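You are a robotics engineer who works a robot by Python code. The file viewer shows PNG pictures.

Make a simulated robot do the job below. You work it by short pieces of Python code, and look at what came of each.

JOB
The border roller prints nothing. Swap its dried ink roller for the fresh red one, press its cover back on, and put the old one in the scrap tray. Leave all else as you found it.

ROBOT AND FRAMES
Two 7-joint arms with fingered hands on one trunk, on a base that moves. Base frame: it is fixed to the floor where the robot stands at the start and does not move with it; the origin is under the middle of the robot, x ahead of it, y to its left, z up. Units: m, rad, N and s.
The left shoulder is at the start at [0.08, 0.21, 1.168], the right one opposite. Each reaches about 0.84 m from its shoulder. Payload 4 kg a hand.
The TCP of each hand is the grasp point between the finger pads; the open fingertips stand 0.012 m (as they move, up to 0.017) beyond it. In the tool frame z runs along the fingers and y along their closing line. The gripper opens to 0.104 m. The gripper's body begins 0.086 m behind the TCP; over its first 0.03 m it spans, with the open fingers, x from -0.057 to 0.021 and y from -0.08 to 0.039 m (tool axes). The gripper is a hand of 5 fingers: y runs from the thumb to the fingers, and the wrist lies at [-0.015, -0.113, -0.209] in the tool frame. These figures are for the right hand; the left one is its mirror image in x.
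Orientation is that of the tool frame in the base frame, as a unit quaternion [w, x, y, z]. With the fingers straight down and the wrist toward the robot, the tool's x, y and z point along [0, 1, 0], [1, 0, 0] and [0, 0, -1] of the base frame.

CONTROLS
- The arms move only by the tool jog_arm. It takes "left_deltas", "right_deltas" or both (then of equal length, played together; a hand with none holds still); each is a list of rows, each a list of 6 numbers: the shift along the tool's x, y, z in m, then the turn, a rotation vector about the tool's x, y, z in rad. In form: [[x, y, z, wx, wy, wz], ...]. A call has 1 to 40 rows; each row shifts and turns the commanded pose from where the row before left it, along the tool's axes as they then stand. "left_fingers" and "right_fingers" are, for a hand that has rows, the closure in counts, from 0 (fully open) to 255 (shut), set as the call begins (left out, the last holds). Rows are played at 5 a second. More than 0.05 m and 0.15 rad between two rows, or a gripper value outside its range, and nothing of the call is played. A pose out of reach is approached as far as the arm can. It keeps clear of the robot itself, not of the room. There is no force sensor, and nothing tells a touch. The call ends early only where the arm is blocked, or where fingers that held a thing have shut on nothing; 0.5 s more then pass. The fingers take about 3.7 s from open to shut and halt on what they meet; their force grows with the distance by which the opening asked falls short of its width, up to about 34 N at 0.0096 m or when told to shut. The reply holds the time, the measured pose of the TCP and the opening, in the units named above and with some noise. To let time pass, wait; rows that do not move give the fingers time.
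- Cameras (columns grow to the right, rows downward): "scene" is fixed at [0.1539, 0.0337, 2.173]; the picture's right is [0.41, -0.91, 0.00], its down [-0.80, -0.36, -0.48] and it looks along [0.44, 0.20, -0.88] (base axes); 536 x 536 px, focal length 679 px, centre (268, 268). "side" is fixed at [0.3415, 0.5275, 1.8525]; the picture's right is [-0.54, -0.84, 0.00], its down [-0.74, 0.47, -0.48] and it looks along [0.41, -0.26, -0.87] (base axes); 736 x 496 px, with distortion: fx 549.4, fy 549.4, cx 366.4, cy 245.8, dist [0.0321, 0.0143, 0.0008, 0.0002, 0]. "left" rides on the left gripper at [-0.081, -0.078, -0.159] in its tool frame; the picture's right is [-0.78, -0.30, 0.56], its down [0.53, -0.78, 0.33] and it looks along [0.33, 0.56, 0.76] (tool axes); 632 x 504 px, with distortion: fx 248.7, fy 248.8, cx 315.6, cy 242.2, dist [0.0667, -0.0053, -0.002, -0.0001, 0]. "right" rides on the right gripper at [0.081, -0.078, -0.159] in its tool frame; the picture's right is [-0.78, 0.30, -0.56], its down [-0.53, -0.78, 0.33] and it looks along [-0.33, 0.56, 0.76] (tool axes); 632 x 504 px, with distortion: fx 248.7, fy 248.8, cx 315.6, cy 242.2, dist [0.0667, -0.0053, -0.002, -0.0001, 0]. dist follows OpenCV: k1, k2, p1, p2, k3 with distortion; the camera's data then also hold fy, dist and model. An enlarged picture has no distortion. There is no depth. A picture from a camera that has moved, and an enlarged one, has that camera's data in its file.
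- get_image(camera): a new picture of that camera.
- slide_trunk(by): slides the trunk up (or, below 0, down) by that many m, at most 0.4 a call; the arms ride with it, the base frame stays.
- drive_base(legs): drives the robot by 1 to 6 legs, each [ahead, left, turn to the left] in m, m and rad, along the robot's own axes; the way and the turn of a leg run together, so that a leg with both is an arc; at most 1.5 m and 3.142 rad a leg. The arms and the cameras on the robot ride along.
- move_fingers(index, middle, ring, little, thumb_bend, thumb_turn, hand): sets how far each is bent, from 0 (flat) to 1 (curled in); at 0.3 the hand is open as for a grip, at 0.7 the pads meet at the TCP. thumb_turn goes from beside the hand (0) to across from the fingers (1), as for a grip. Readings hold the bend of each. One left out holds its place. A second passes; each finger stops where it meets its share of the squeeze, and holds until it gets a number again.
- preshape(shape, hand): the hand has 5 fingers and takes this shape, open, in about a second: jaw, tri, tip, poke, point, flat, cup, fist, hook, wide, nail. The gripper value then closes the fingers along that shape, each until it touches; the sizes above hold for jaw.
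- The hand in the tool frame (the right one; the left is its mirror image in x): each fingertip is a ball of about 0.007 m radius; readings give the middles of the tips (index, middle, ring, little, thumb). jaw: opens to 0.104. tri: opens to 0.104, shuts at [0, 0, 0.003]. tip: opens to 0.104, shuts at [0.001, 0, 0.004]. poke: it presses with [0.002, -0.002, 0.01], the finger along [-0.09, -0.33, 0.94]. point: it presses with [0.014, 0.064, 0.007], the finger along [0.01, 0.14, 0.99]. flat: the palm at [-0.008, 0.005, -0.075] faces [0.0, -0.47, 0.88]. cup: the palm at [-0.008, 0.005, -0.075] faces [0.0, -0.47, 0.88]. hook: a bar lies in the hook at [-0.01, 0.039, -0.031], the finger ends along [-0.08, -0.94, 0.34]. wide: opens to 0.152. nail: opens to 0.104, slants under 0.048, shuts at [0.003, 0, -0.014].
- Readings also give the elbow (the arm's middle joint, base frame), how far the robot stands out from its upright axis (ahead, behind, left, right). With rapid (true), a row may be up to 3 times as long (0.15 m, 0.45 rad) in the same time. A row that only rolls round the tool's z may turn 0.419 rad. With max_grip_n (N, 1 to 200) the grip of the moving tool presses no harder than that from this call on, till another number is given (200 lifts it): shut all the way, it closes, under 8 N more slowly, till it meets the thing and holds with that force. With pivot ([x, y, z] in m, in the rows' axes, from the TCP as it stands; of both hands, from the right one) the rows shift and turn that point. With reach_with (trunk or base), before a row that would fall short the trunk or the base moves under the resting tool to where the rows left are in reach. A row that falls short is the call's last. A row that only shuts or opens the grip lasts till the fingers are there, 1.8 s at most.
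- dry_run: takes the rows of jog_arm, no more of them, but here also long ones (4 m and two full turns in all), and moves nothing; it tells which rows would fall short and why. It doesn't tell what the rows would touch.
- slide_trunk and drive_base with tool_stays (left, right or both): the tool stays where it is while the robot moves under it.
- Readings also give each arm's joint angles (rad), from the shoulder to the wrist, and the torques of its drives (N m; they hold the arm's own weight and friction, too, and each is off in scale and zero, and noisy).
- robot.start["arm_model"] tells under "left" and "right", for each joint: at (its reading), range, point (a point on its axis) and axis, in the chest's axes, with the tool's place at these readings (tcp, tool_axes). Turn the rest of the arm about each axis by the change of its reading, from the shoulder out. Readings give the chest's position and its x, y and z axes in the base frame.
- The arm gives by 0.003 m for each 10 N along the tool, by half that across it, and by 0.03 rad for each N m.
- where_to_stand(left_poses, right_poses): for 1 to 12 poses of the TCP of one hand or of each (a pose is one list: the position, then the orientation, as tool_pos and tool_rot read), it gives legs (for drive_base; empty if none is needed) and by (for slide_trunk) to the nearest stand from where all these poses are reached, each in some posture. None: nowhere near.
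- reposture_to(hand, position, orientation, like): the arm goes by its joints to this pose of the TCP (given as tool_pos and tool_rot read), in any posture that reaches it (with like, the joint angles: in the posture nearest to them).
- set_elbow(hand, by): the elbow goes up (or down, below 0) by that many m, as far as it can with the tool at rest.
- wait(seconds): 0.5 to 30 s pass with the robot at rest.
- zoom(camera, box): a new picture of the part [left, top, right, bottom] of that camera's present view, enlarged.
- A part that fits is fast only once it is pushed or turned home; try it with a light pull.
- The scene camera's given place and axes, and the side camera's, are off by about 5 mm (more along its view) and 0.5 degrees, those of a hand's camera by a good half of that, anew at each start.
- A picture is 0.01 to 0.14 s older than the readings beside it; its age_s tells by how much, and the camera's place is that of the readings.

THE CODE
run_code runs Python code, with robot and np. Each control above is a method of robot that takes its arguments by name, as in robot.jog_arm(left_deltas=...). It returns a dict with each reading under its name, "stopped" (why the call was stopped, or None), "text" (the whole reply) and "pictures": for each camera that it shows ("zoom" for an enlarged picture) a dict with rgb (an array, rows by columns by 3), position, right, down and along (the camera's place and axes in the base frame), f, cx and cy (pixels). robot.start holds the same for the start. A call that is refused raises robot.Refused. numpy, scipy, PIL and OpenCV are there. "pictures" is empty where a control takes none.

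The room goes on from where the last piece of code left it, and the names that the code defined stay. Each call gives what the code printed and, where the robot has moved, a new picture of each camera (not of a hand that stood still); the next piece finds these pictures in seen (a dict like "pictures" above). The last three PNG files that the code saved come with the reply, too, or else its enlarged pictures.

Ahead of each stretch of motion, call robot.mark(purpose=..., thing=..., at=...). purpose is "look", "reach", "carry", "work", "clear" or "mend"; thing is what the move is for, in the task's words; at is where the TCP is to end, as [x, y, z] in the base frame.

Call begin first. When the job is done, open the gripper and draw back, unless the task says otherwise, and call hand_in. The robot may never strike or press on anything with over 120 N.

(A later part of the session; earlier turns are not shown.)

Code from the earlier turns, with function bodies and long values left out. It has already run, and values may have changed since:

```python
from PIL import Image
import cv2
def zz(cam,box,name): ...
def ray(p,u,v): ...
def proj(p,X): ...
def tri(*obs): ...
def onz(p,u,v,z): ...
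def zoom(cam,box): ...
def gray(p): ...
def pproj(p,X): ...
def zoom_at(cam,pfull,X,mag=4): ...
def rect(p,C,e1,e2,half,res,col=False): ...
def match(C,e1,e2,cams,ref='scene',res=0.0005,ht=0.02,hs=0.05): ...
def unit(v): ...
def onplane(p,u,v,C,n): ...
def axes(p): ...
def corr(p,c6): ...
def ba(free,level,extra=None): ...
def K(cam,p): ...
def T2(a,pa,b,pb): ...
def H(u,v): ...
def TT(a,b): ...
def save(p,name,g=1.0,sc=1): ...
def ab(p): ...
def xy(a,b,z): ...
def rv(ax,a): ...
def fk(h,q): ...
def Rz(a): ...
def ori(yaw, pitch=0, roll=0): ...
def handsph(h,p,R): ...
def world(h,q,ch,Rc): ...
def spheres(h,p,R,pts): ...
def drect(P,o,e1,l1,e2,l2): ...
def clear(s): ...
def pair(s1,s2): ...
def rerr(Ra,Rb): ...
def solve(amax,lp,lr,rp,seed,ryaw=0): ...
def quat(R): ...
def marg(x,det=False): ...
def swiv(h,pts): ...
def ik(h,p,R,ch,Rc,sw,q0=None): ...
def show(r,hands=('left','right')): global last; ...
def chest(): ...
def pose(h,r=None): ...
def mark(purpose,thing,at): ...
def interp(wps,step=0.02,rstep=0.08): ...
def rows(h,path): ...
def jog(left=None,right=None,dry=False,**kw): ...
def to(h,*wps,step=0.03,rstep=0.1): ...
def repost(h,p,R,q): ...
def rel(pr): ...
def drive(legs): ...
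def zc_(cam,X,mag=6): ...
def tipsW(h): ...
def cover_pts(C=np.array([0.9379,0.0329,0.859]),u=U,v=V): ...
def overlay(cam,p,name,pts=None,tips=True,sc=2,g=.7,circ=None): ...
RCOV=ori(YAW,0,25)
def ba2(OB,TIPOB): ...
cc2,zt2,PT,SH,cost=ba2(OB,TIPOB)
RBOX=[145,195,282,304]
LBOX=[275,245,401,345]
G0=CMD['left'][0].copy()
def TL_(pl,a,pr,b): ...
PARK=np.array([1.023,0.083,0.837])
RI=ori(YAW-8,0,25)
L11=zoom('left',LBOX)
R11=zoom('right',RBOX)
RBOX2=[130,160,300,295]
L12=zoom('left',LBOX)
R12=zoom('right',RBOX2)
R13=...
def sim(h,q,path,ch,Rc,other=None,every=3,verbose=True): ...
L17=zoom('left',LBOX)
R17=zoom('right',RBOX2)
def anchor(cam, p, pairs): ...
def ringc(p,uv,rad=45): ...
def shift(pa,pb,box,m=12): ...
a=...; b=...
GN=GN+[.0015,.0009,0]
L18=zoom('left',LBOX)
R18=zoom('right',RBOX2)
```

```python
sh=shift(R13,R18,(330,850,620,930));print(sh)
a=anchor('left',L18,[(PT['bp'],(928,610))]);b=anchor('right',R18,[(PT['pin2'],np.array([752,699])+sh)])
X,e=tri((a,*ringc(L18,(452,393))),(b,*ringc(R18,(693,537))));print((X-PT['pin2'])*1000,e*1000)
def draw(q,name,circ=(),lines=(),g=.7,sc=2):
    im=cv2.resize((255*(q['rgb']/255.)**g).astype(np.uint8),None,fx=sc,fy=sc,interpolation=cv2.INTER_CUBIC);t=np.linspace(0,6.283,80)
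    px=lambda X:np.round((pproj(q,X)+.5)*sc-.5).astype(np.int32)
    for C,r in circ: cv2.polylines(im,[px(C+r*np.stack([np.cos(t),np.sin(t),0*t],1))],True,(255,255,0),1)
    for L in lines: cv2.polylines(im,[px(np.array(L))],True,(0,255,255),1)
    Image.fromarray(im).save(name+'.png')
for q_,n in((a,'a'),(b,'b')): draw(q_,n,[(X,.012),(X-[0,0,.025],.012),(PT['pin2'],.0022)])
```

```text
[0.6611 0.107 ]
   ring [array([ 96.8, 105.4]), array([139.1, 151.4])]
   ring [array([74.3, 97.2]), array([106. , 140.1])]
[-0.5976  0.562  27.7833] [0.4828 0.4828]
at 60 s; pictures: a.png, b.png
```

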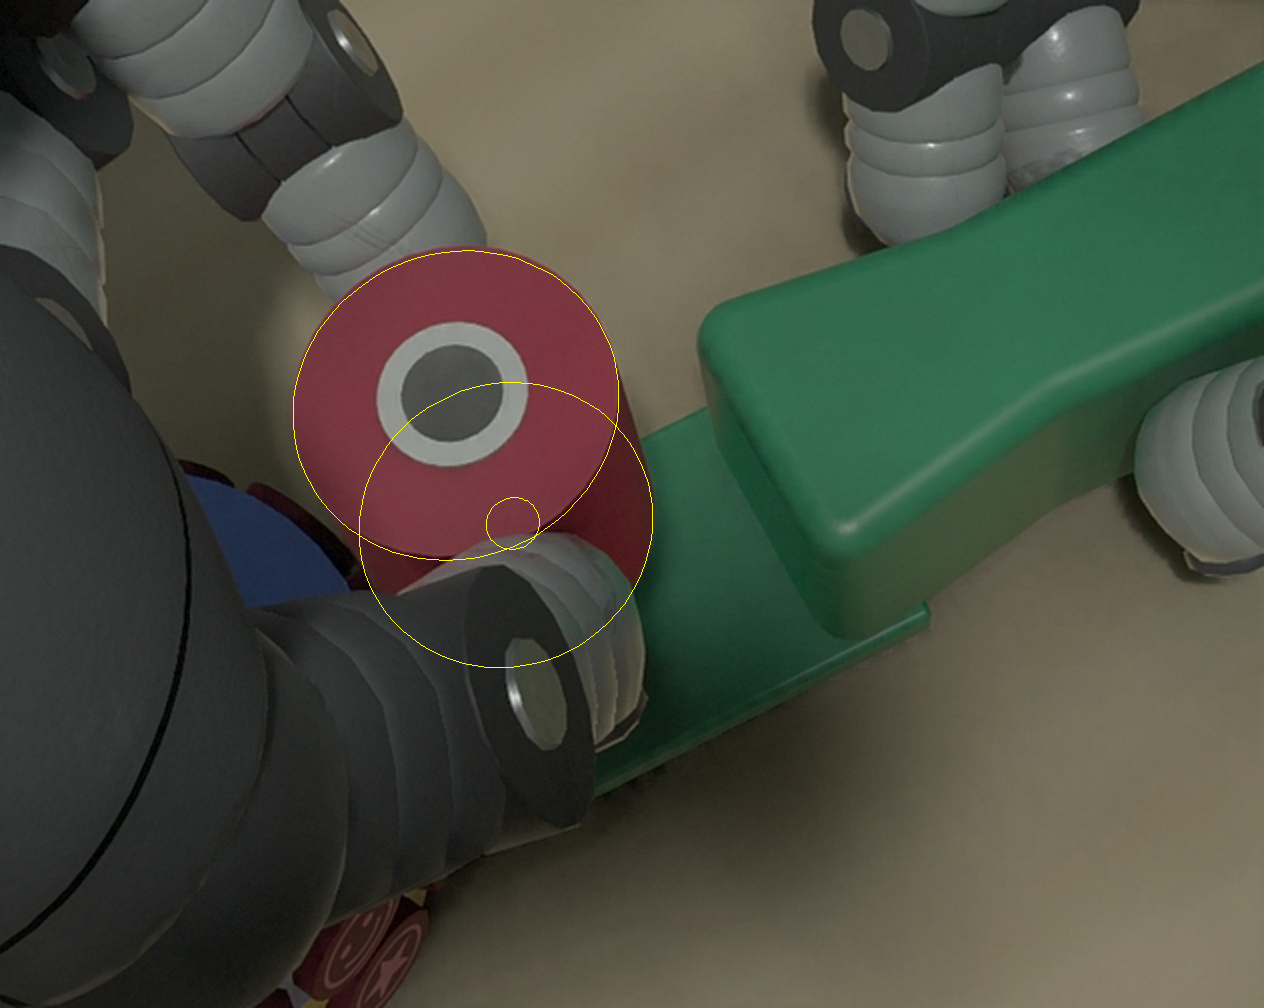

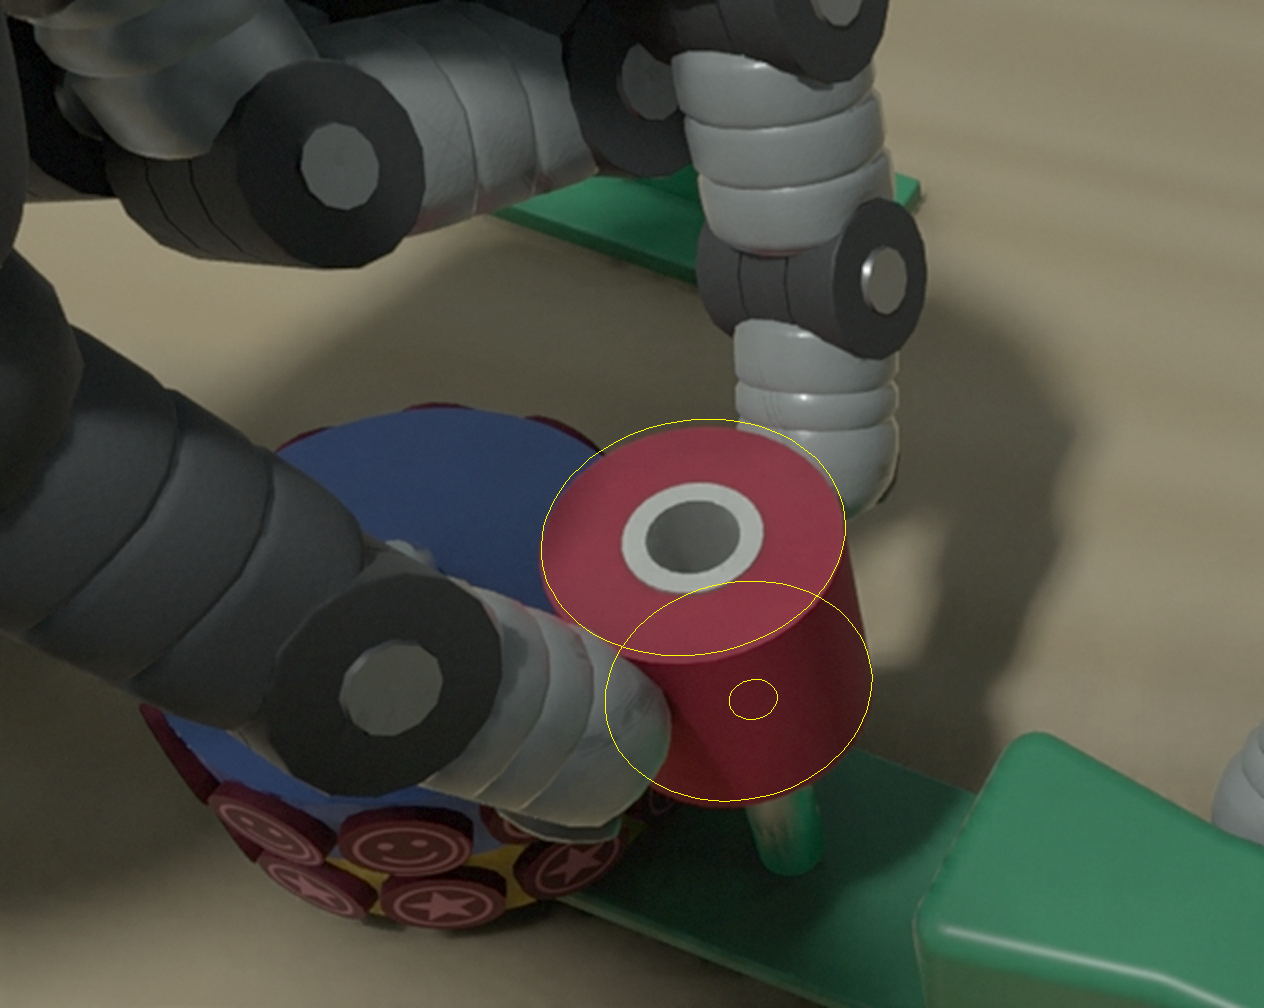

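```python
GN=GN+[.0004,-.0006,0]
mark('carry','fresh red ink roller',GN)
_=jog(left=[(GN+[0,0,z],RI) for z in(.030,.0275,.025,.022,.019,.016)])
L19=zoom('left',LBOX);R19=zoom('right',RBOX2)
c=np.array(ringc(L19,(452,393)))*2;print(c)
if np.linalg.norm(c-[452,393])<12:
    _=jog(left=[(GN+[0,0,z],RI) for z in(.012,.008,.004,.001,-.001,-.0025)])
    L19=zoom('left',LBOX);R19=zoom('right',RBOX)
save(L19,'a',.7,2);save(R19,'b',.7,2)
```

```text
t 62.1 stopped None chest [0.4105, 0.0622, 1.3791] base [0.4065, 0.0623, -0.116]
left [0.9418, 0.0159, 0.8647] w 0.0218 q [0.374, 1.059, -2.199, 1.154, 0.054, -0.447, 2.279] sw 103 {'card': 0.059, 'card2': 0.233, 'wall': 0.225, 'back': 0.162} 
   tq [0.62, 11.77, 4.14, 1.62, -0.55, -0.22, -0.02] bend [0.63, 1.0, 1.0, 1.0, 0.63, 1.0]
   err left [-0.1  0.1  2. ] [ 0.07 -0.13  0.04] tips [[-0.0005, 0.0158, 0.0025], [0.0096, -0.0023, -0.0587], [-0.0007, -0.0175, 0.004]]
   TEXT ["left joints allow a turn about the tool's z of: [1.571, -1.92]"]
   ring [array([ 96.4, 105.5]), array([139. , 151.4])]
[452.5454 393.356 ]
t 63.7 stopped None chest [0.4114, 0.0624, 1.3769] base [0.4066, 0.0623, -0.116]
left [0.9418, 0.0154, 0.8452] w 0.0218 q [0.358, 1.012, -2.189, 1.089, 0.002, -0.419, 2.306] sw 102 {'card': 0.056, 'card2': 0.231, 'wall': 0.225, 'back': 0.161} 
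   tq [-0.07, 11.7, 3.53, 1.83, -0.3, -0.25, -0.11] bend [0.63, 1.0, 1.0, 1.0, 0.63, 1.0]
   err left [-0.1 -0.4  1. ] [ 0.07 -0.13  0.04] tips [[-0.0005, 0.0158, 0.0025], [0.0096, -0.0023, -0.0587], [-0.0015, -0.0172, 0.0034]]
   TEXT ["left joints allow a turn about the tool's z of: [1.396, -1.92]"]
at 64 s; pictures: scene, left, side, a.png, b.png
```

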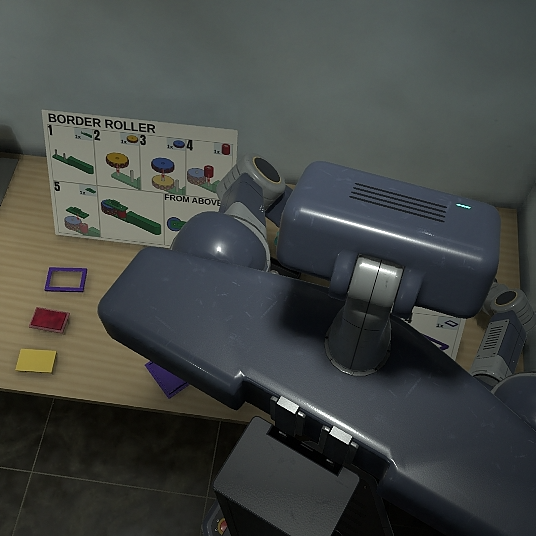

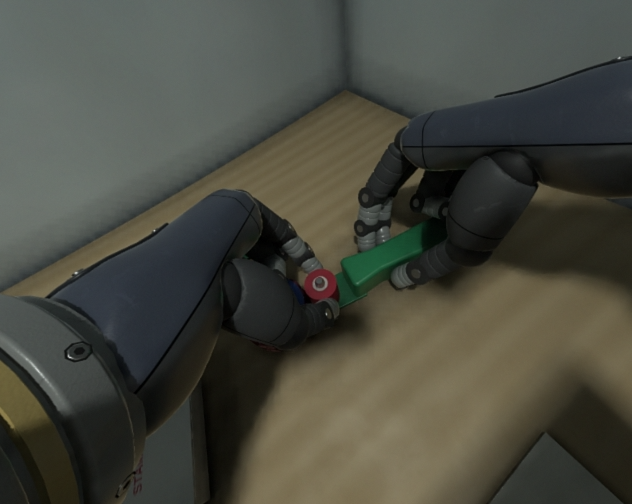

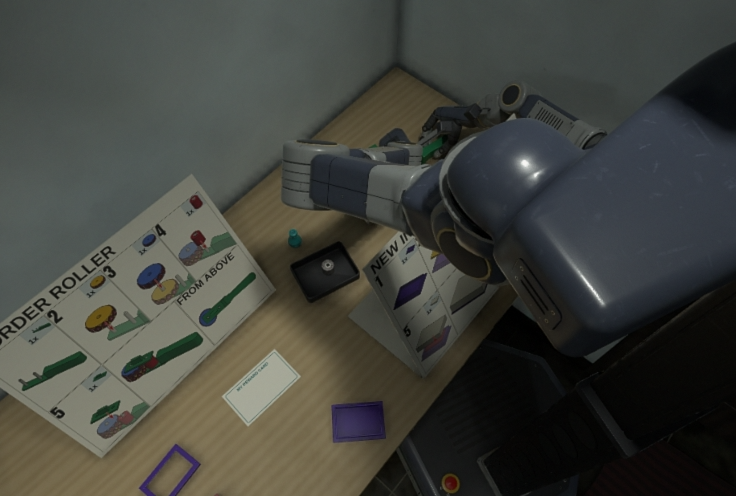

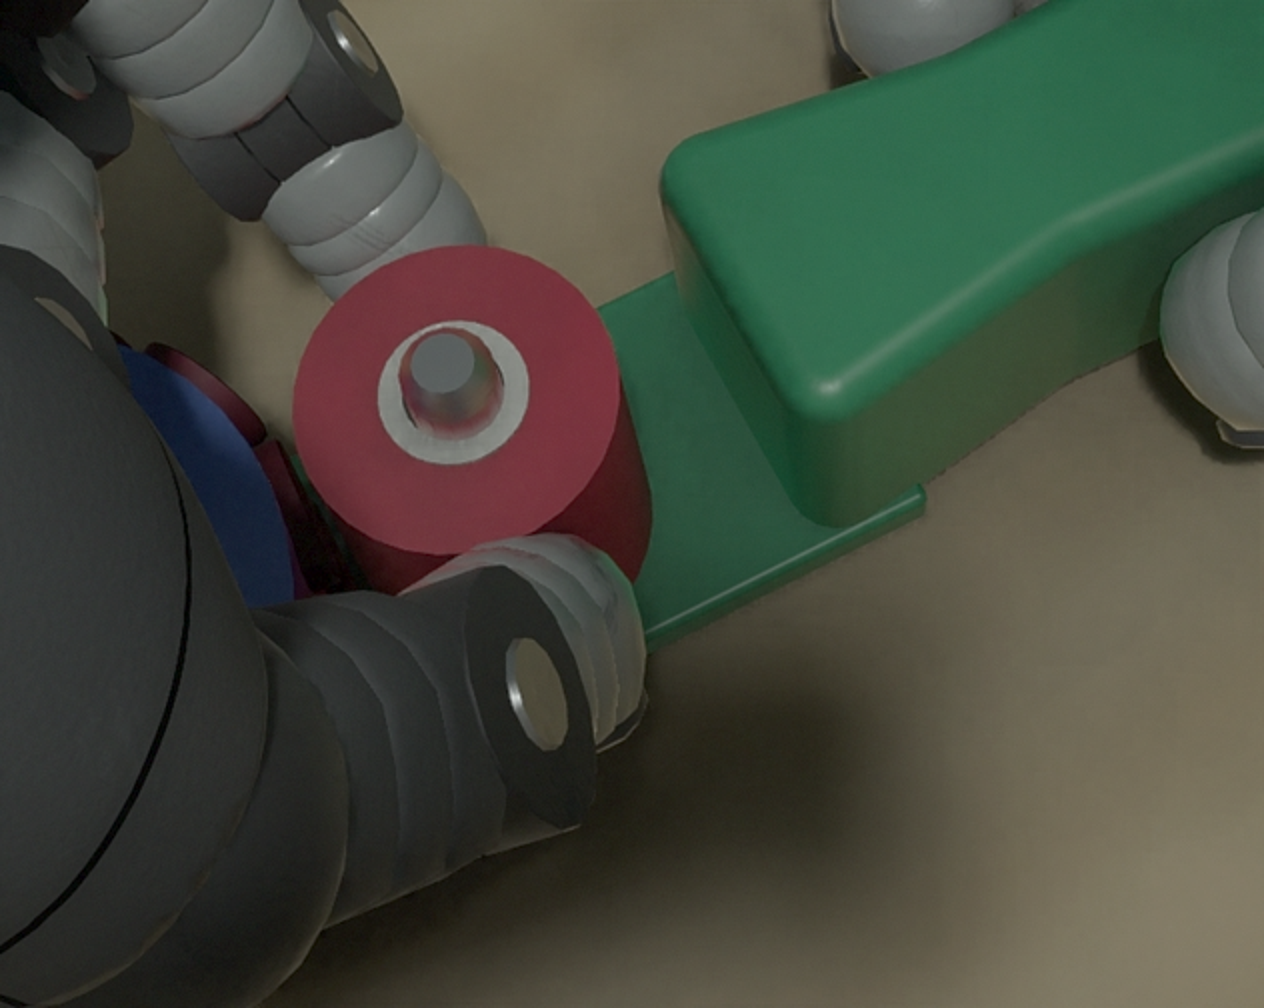

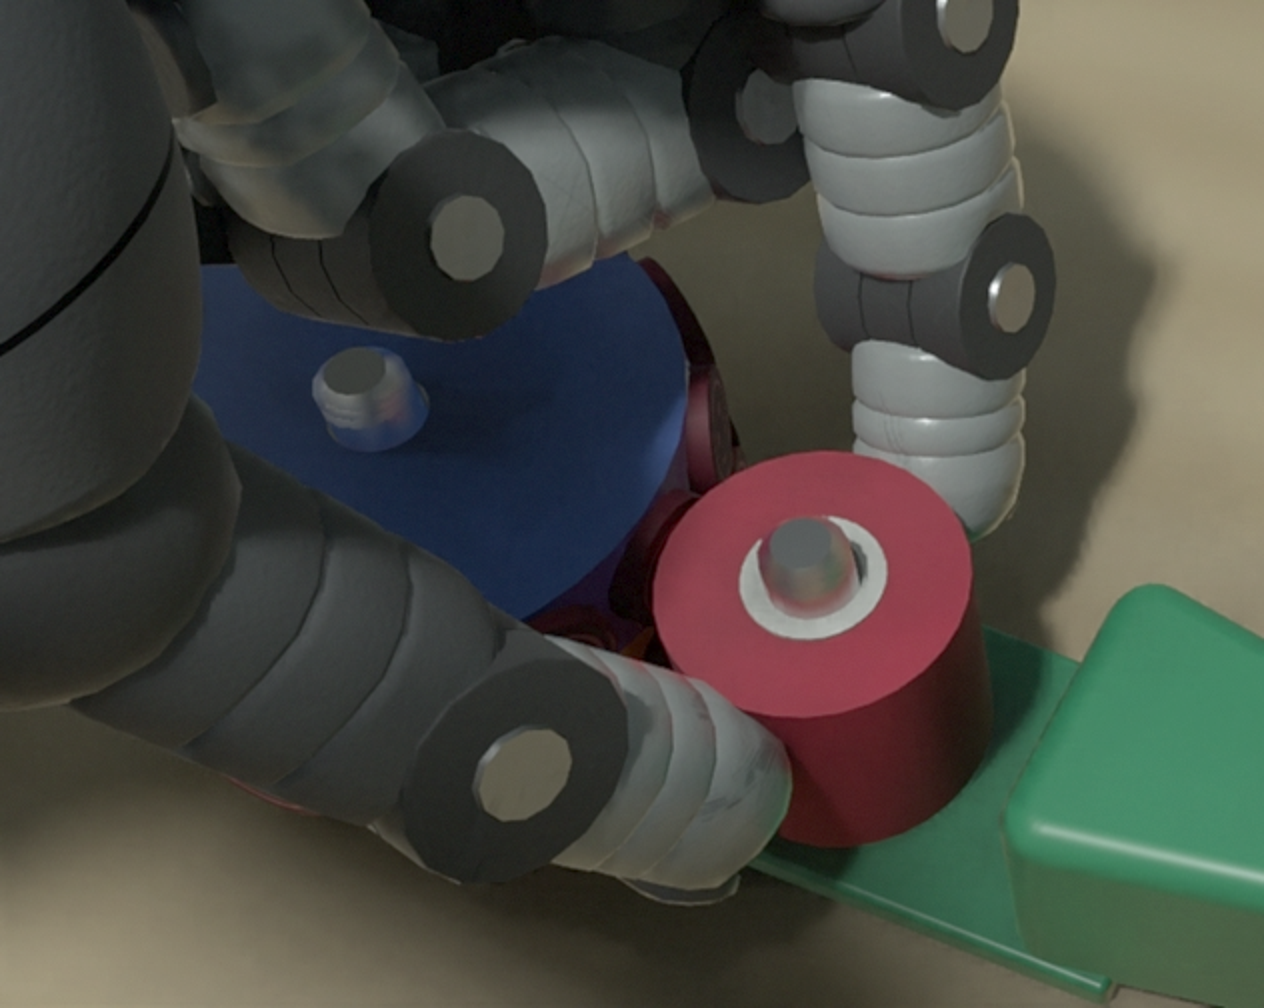

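```python
b=anchor('right',R13,[(PT['pin2'],(752,699)),(PT['pin1'],(391,561))])
h1_,h2_=[onz(b,*H(*u),.825) for u in[(535,130),(791,216)]];cs=[onz(b,*H(*u),.825) for u in[(511,45),(397,167),(831,314),(921,183)]]
print(h1_,h2_,np.linalg.norm(h1_-h2_),cs,[np.degrees(np.arctan2(q[0]-p[0],p[1]-q[1])) for p,q in[(h1_,h2_),(cs[0],cs[3]),(cs[1],cs[2])]])
mark('work','fresh red ink roller',GN-[0,0,.005])
_=jog(left=[(GN-[0,0,.0055],RI)])
mark('clear','fresh red ink roller',GN)
_=jog(left=[(GN-[0,0,.004],RI),(GN-[0,0,.003],RI),(GN-[0,0,.002],RI)],left_fingers=165)
mark('reach','cover',PARK+[0,0,.018])
_=jog(left=to('left',(GN+[0,0,.035],RI),(GN+[.02,.015,.048],RI),(PARK+[-.012,-.01,.045],RCOV),(PARK+[0,0,.018],RCOV),step=.025))
L20=zoom('left',LBOX);R20=zoom('right',RBOX2);R20b=zoom('right',RBOX)
save(L20,'a',.7,2);save(R20,'b',.7,2);save(R20b,'c',.7,2)
```

```text
[1.0215 0.1012 0.825 ] [1.0239 0.0631 0.825 ] 0.038229174737101156 [array([1.0341, 0.1139, 0.825 ]), array([1.007 , 0.1123, 0.825 ]), array([1.0111, 0.0495, 0.825 ]), array([1.0379, 0.051 , 0.825 ])] [np.float64(3.6871933105442225), np.float64(3.4540741790240754), np.float64(3.7093939361136083)]
t 64.1 stopped None chest [0.411, 0.0625, 1.377] base [0.4066, 0.0623, -0.116]
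left [0.9419, 0.0147, 0.8441] w 0.0221 q [0.358, 1.007, -2.183, 1.082, -0.002, -0.415, 2.304] sw 102 {'card': 0.056, 'card2': 0.232, 'wall': 0.224, 'back': 0.161} 
   tq [0.26, 9.89, 2.6, 0.83, -0.29, -0.15, -0.17] bend [0.63, 1.0, 1.0, 1.0, 0.62, 1.0]
   err left [-0.  -1.1  2.9] [-0.03 -0.23 -0.02] tips [[-0.0005, 0.0158, 0.0025], [0.0096, -0.0023, -0.0587], [-0.001, -0.0183, 0.0038]]
   TEXT ["left joints allow a turn about the tool's z of: [1.396, -1.92]"]
t 65.2 stopped None chest [0.4116, 0.0624, 1.3769] base [0.4065, 0.0623, -0.116]
left [0.9426, 0.0158, 0.8452] w 0.0357 q [0.361, 1.012, -2.187, 1.091, 0.002, -0.421, 2.3] sw 102 {'card': 0.056, 'card2': 0.231, 'wall': 0.225, 'back': 0.161} 
   tq [0.25, 12.37, 3.82, 1.87, -0.42, -0.1, -0.02] bend [0.57, 0.97, 0.99, 1.0, 0.57, 1.0]
   err left [ 0.7 -0.   0.5] [ 0.07 -0.13  0.04] tips [[-0.0012, 0.0238, 0.0026], [0.0096, -0.0033, -0.0525], [-0.0003, -0.0255, 0.0029]]
   TEXT ["left joints allow a turn about the tool's z of: [1.396, -1.92]"]
t 67.4 stopped None chest [0.4121, 0.0619, 1.3774] base [0.4065, 0.0623, -0.116]
left [1.0235, 0.0837, 0.8557] w 0.0344 q [0.384, 1.098, -2.224, 0.92, 0.178, -0.279, 2.293] sw 112 {'card': 0.108, 'card2': 0.219, 'wall': 0.263, 'back': 0.07} 
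   tq [0.74, 13.37, 3.66, 0.71, -0.21, -0.18, -0.05] bend [0.55, 0.93, 0.95, 0.96, 0.56, 1.0]
   err left [0.5 0.7 0.7] [-0.19  0.13  0.37] tips [[0.0002, 0.025, 0.0044], [0.0091, -0.0035, -0.0458], [-0.0003, -0.0255, 0.0029]]
   TEXT ["left joints allow a turn about the tool's z of: [1.047, -1.396]"]
at 67 s; pictures: scene, left, side, a.png, b.png, c.png
```

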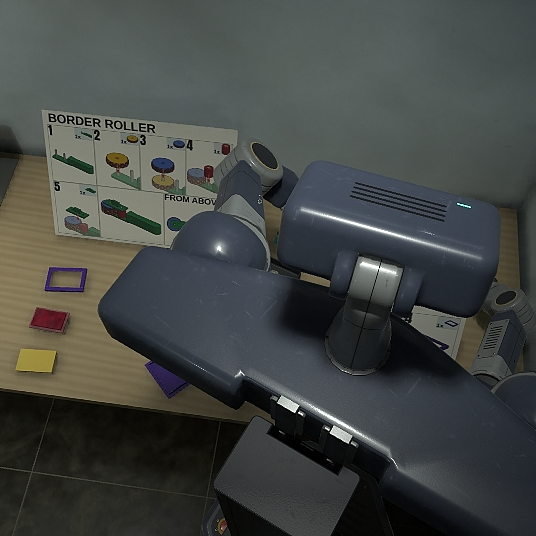

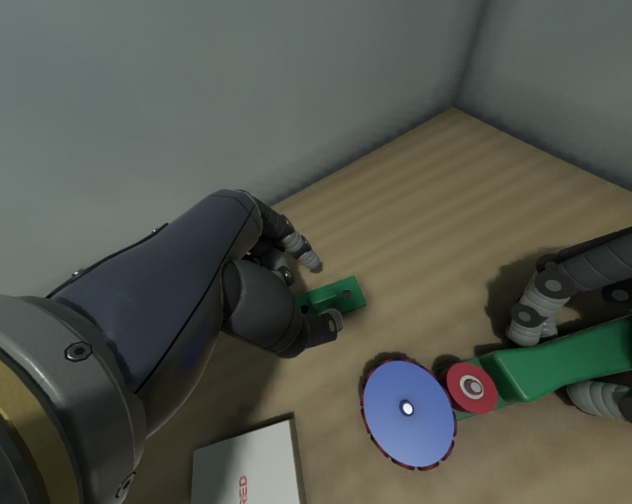

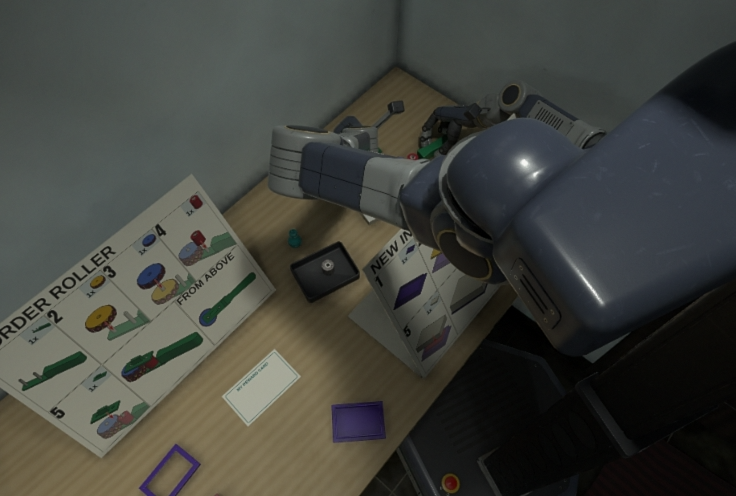

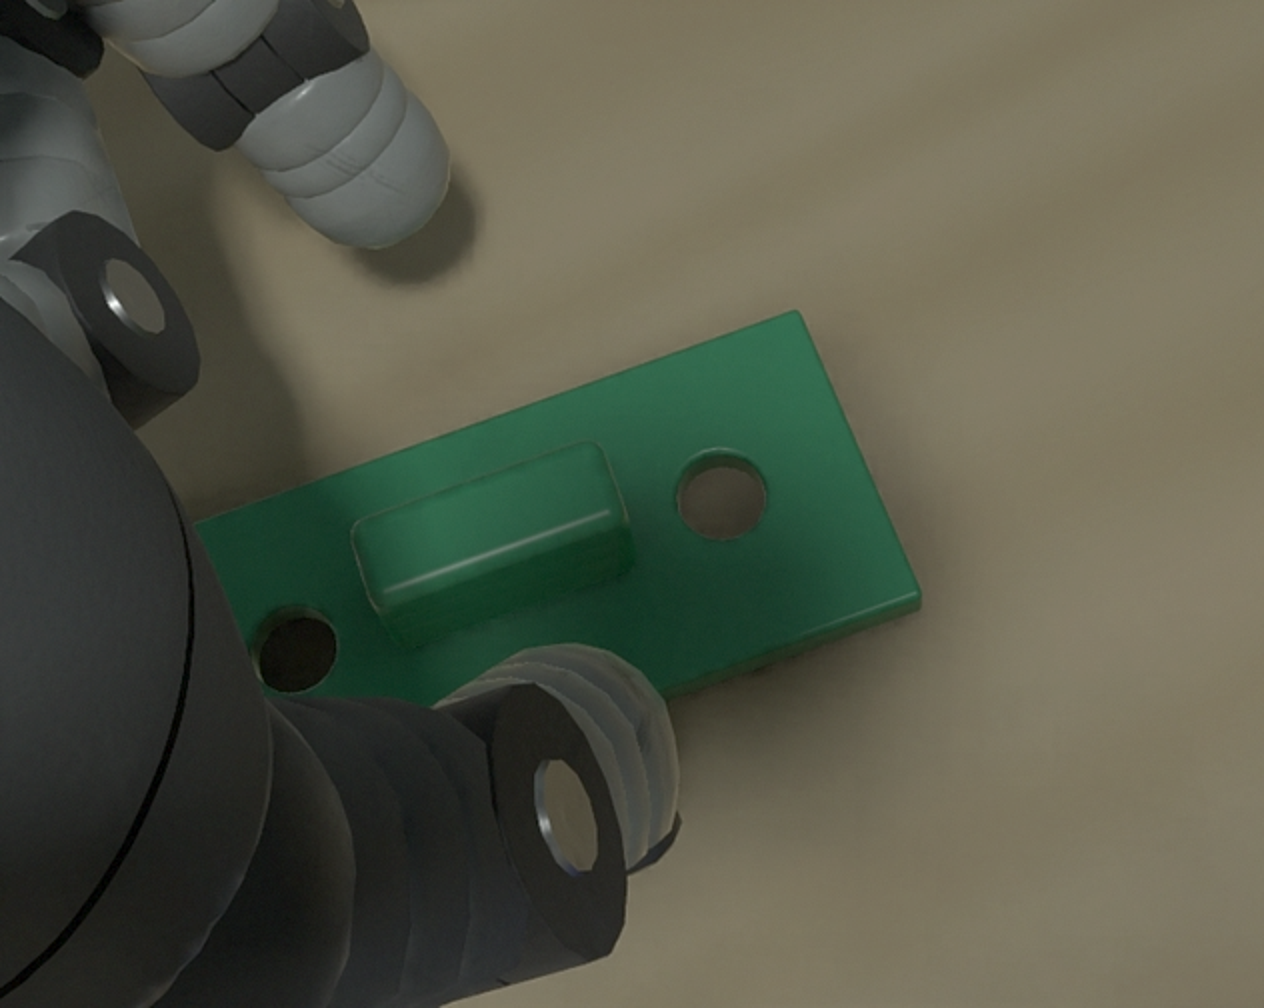

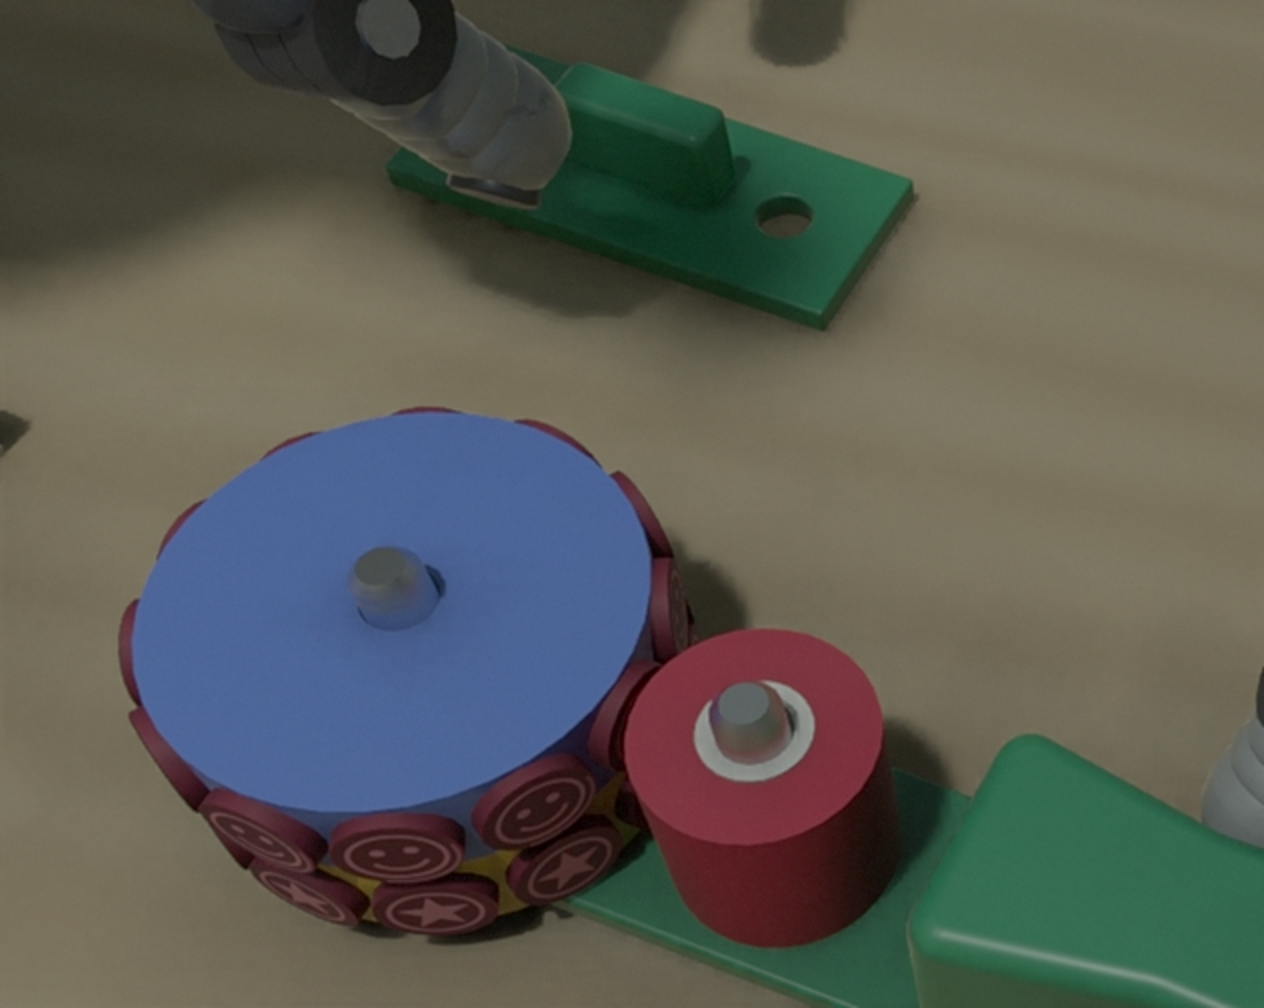

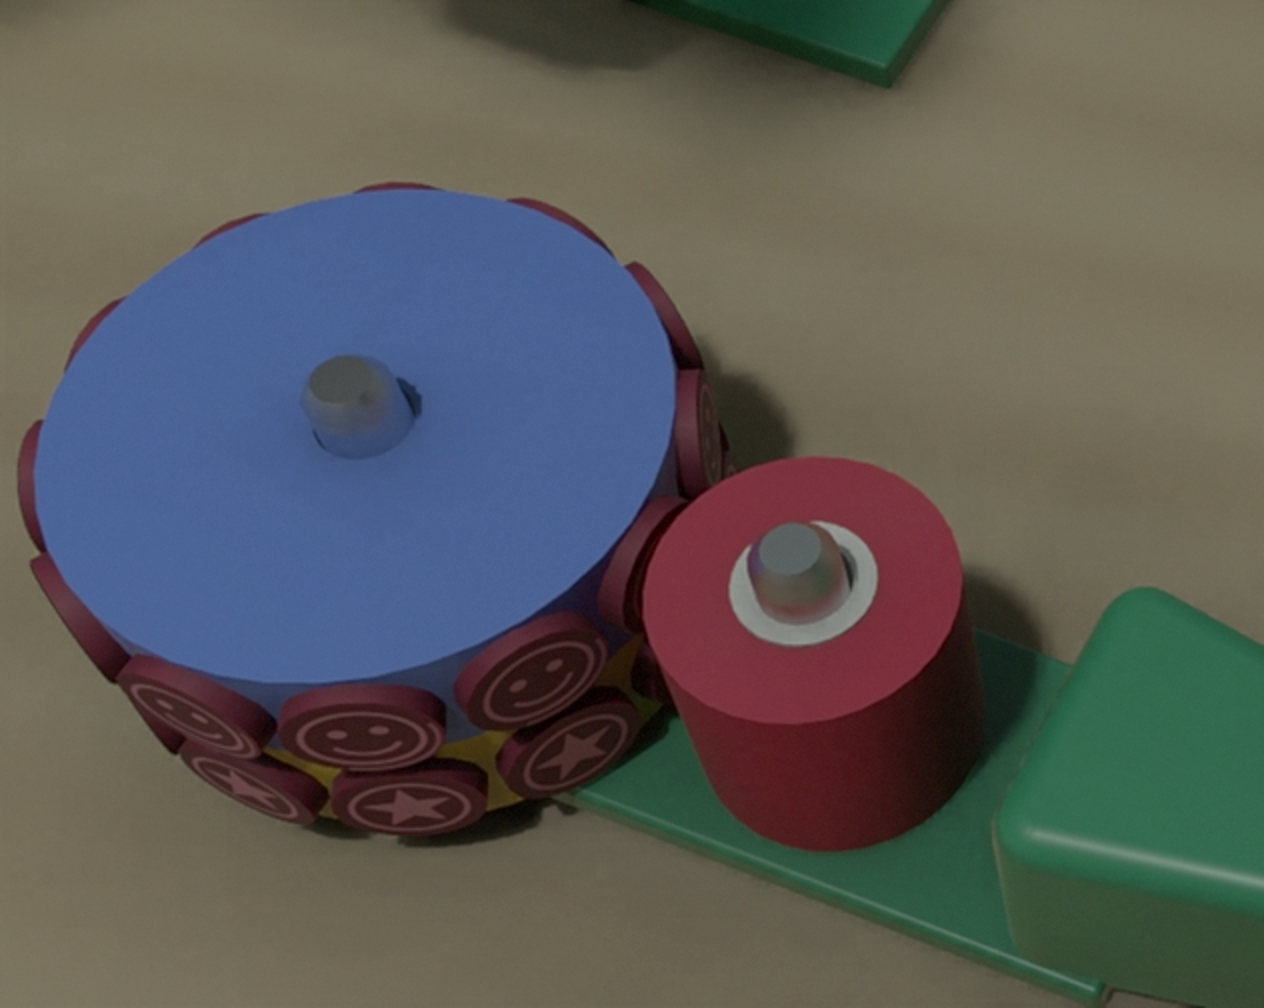

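```python
a=K('left',L20);c=(onz(a,*H(720,493),.825)+onz(a,*H(293,648),.825))/2;print(c)
GP=np.array([1.0232,0.0836,0.8362])
mark('reach','cover',GP)
_=jog(left=[(GP+[0,0,.006],RCOV),(GP,RCOV),(GP,RCOV),(GP,RCOV)],left_fingers=255,max_grip_n=9)
L21=zoom('left',LBOX);R21=zoom('right',RBOX2)
save(L21,'a',.7,2);save(R21,'b',.7,2)
```

```text
[1.0224 0.0829 0.825 ]
t 68.7 stopped None chest [0.412, 0.0618, 1.3773] base [0.4066, 0.0623, -0.116]
left [1.0237, 0.0839, 0.8364] w 0.0004 q [0.367, 1.031, -2.182, 0.831, 0.133, -0.244, 2.281] sw 109 {'card': 0.096, 'card2': 0.215, 'wall': 0.264, 'back': 0.069} 
   tq [0.41, 14.11, 2.93, 0.97, -0.16, -0.16, -0.04] bend [0.67, 0.93, 0.95, 0.96, 0.67, 1.0]
   err left [0.5 0.3 0.2] [-0.09  0.04  0.31] tips [[-0.0017, 0.007, 0.0049], [0.0091, -0.0035, -0.0458], [-0.0001, -0.0137, 0.0038]]
   TEXT ["left joints allow a turn about the tool's z of: [0.873, -1.396]"]
at 69 s; pictures: scene, left, side, a.png, b.png
```

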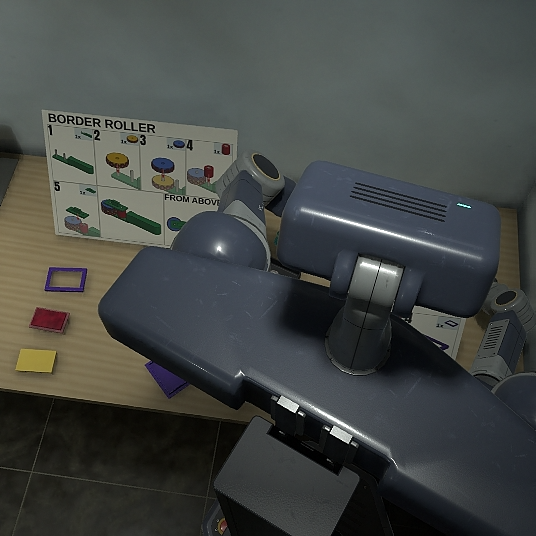

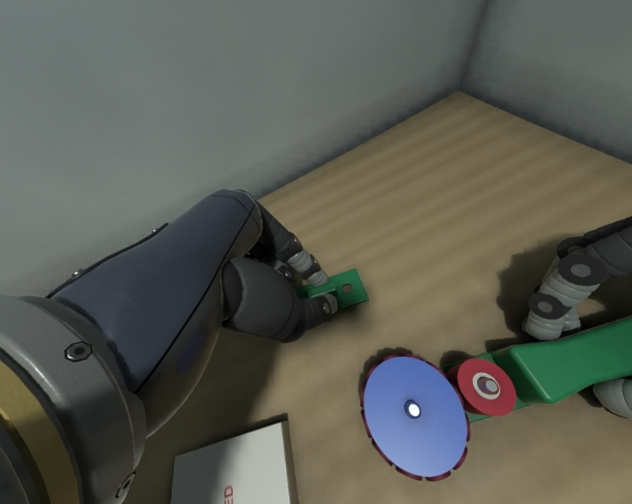

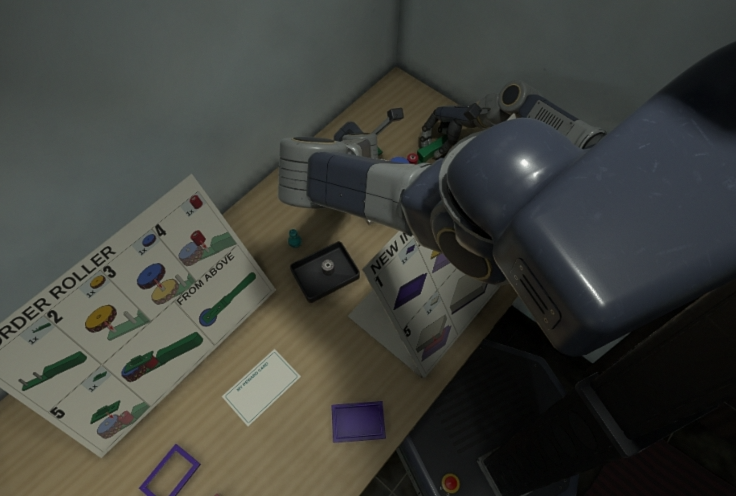

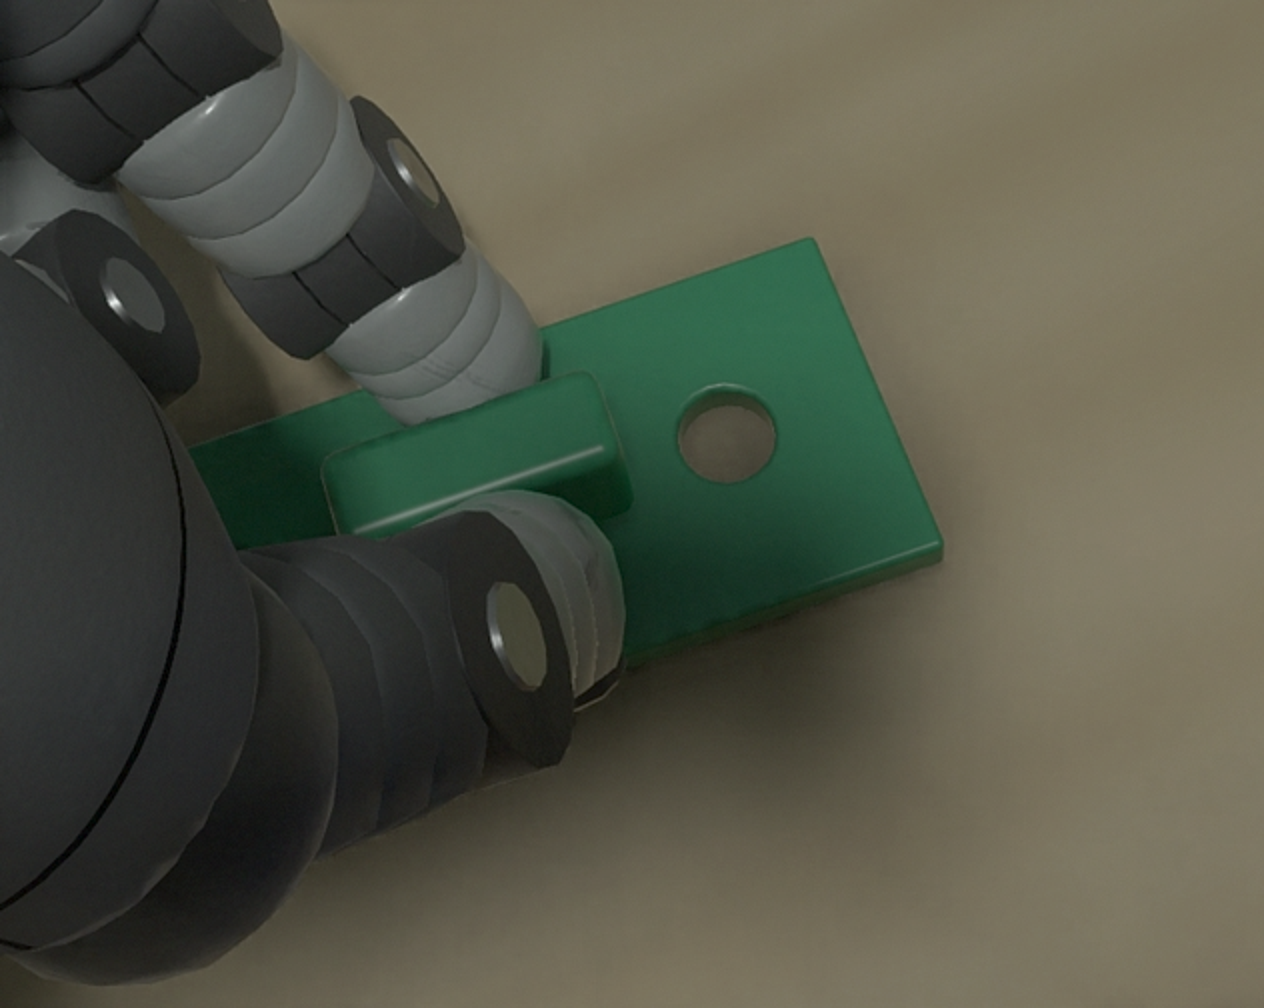

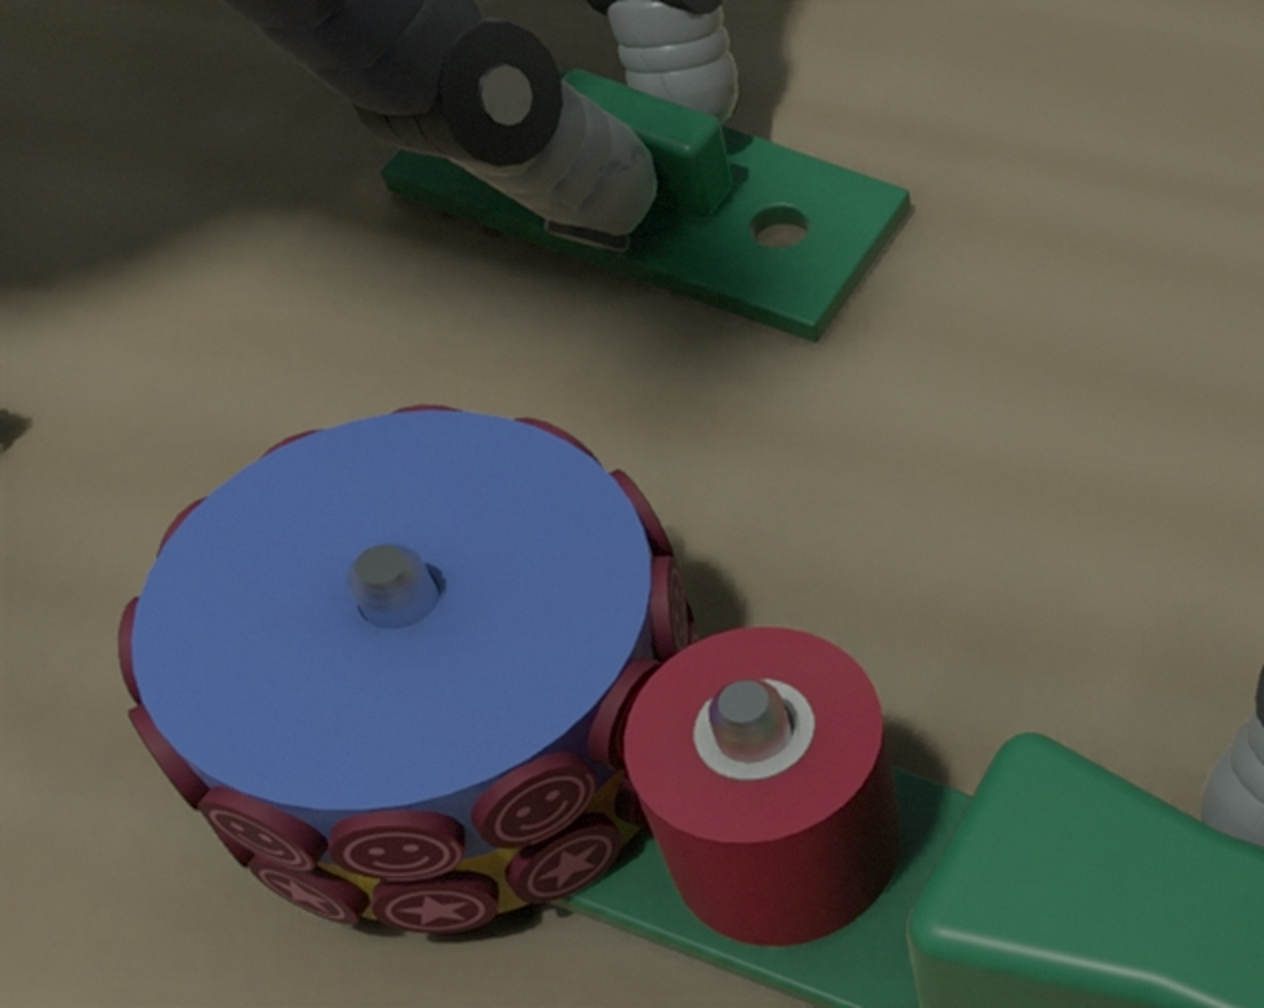

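```python
G1=G0+[.0012,.001,0]
mark('carry','cover',G1+[0,0,.011])
pl=[(GP,RCOV),(GP+[0,0,.003],RCOV),(GP+[0,0,.014],RCOV)]+interp([(GP+[0,0,.014],RCOV),(GP+[-.012,-.008,.048],RCOV),(G1+[.008,.005,.02],RCOV)],.022,.1)+[(G1+[0,0,.015],RCOV),(G1+[0,0,.011],RCOV)]
_=jog(left=pl)
L22=zoom('left',LBOX);R22=zoom('right',RBOX)
save(L22,'a',.7,2);save(R22,'b',.7,2)
```

```text
t 71.3 stopped None chest [0.4119, 0.0617, 1.3772] base [0.4066, 0.0623, -0.116]
left [0.942, 0.0343, 0.8797] w 0.0006 q [0.426, 1.094, -2.21, 1.279, 0.086, -0.611, 2.351] sw 102 {'card': 0.05, 'card2': 0.231, 'wall': 0.239, 'back': 0.161} 
   tq [0.47, 12.42, 4.02, 2.02, -0.57, -0.1, -0.04] bend [0.68, 1.0, 1.0, 1.0, 0.66, 1.0]
   err left [ 0.  -1.2  0.7] [-0.19  0.13  0.37] tips [[-0.0014, 0.0044, 0.0034], [0.0084, -0.0018, -0.0582], [-0.0004, -0.0132, 0.0035]]
   TEXT ["left joints allow a turn about the tool's z of: [2.094, -2.269]"]
at 71 s; pictures: scene, left, side, a.png, b.png
```

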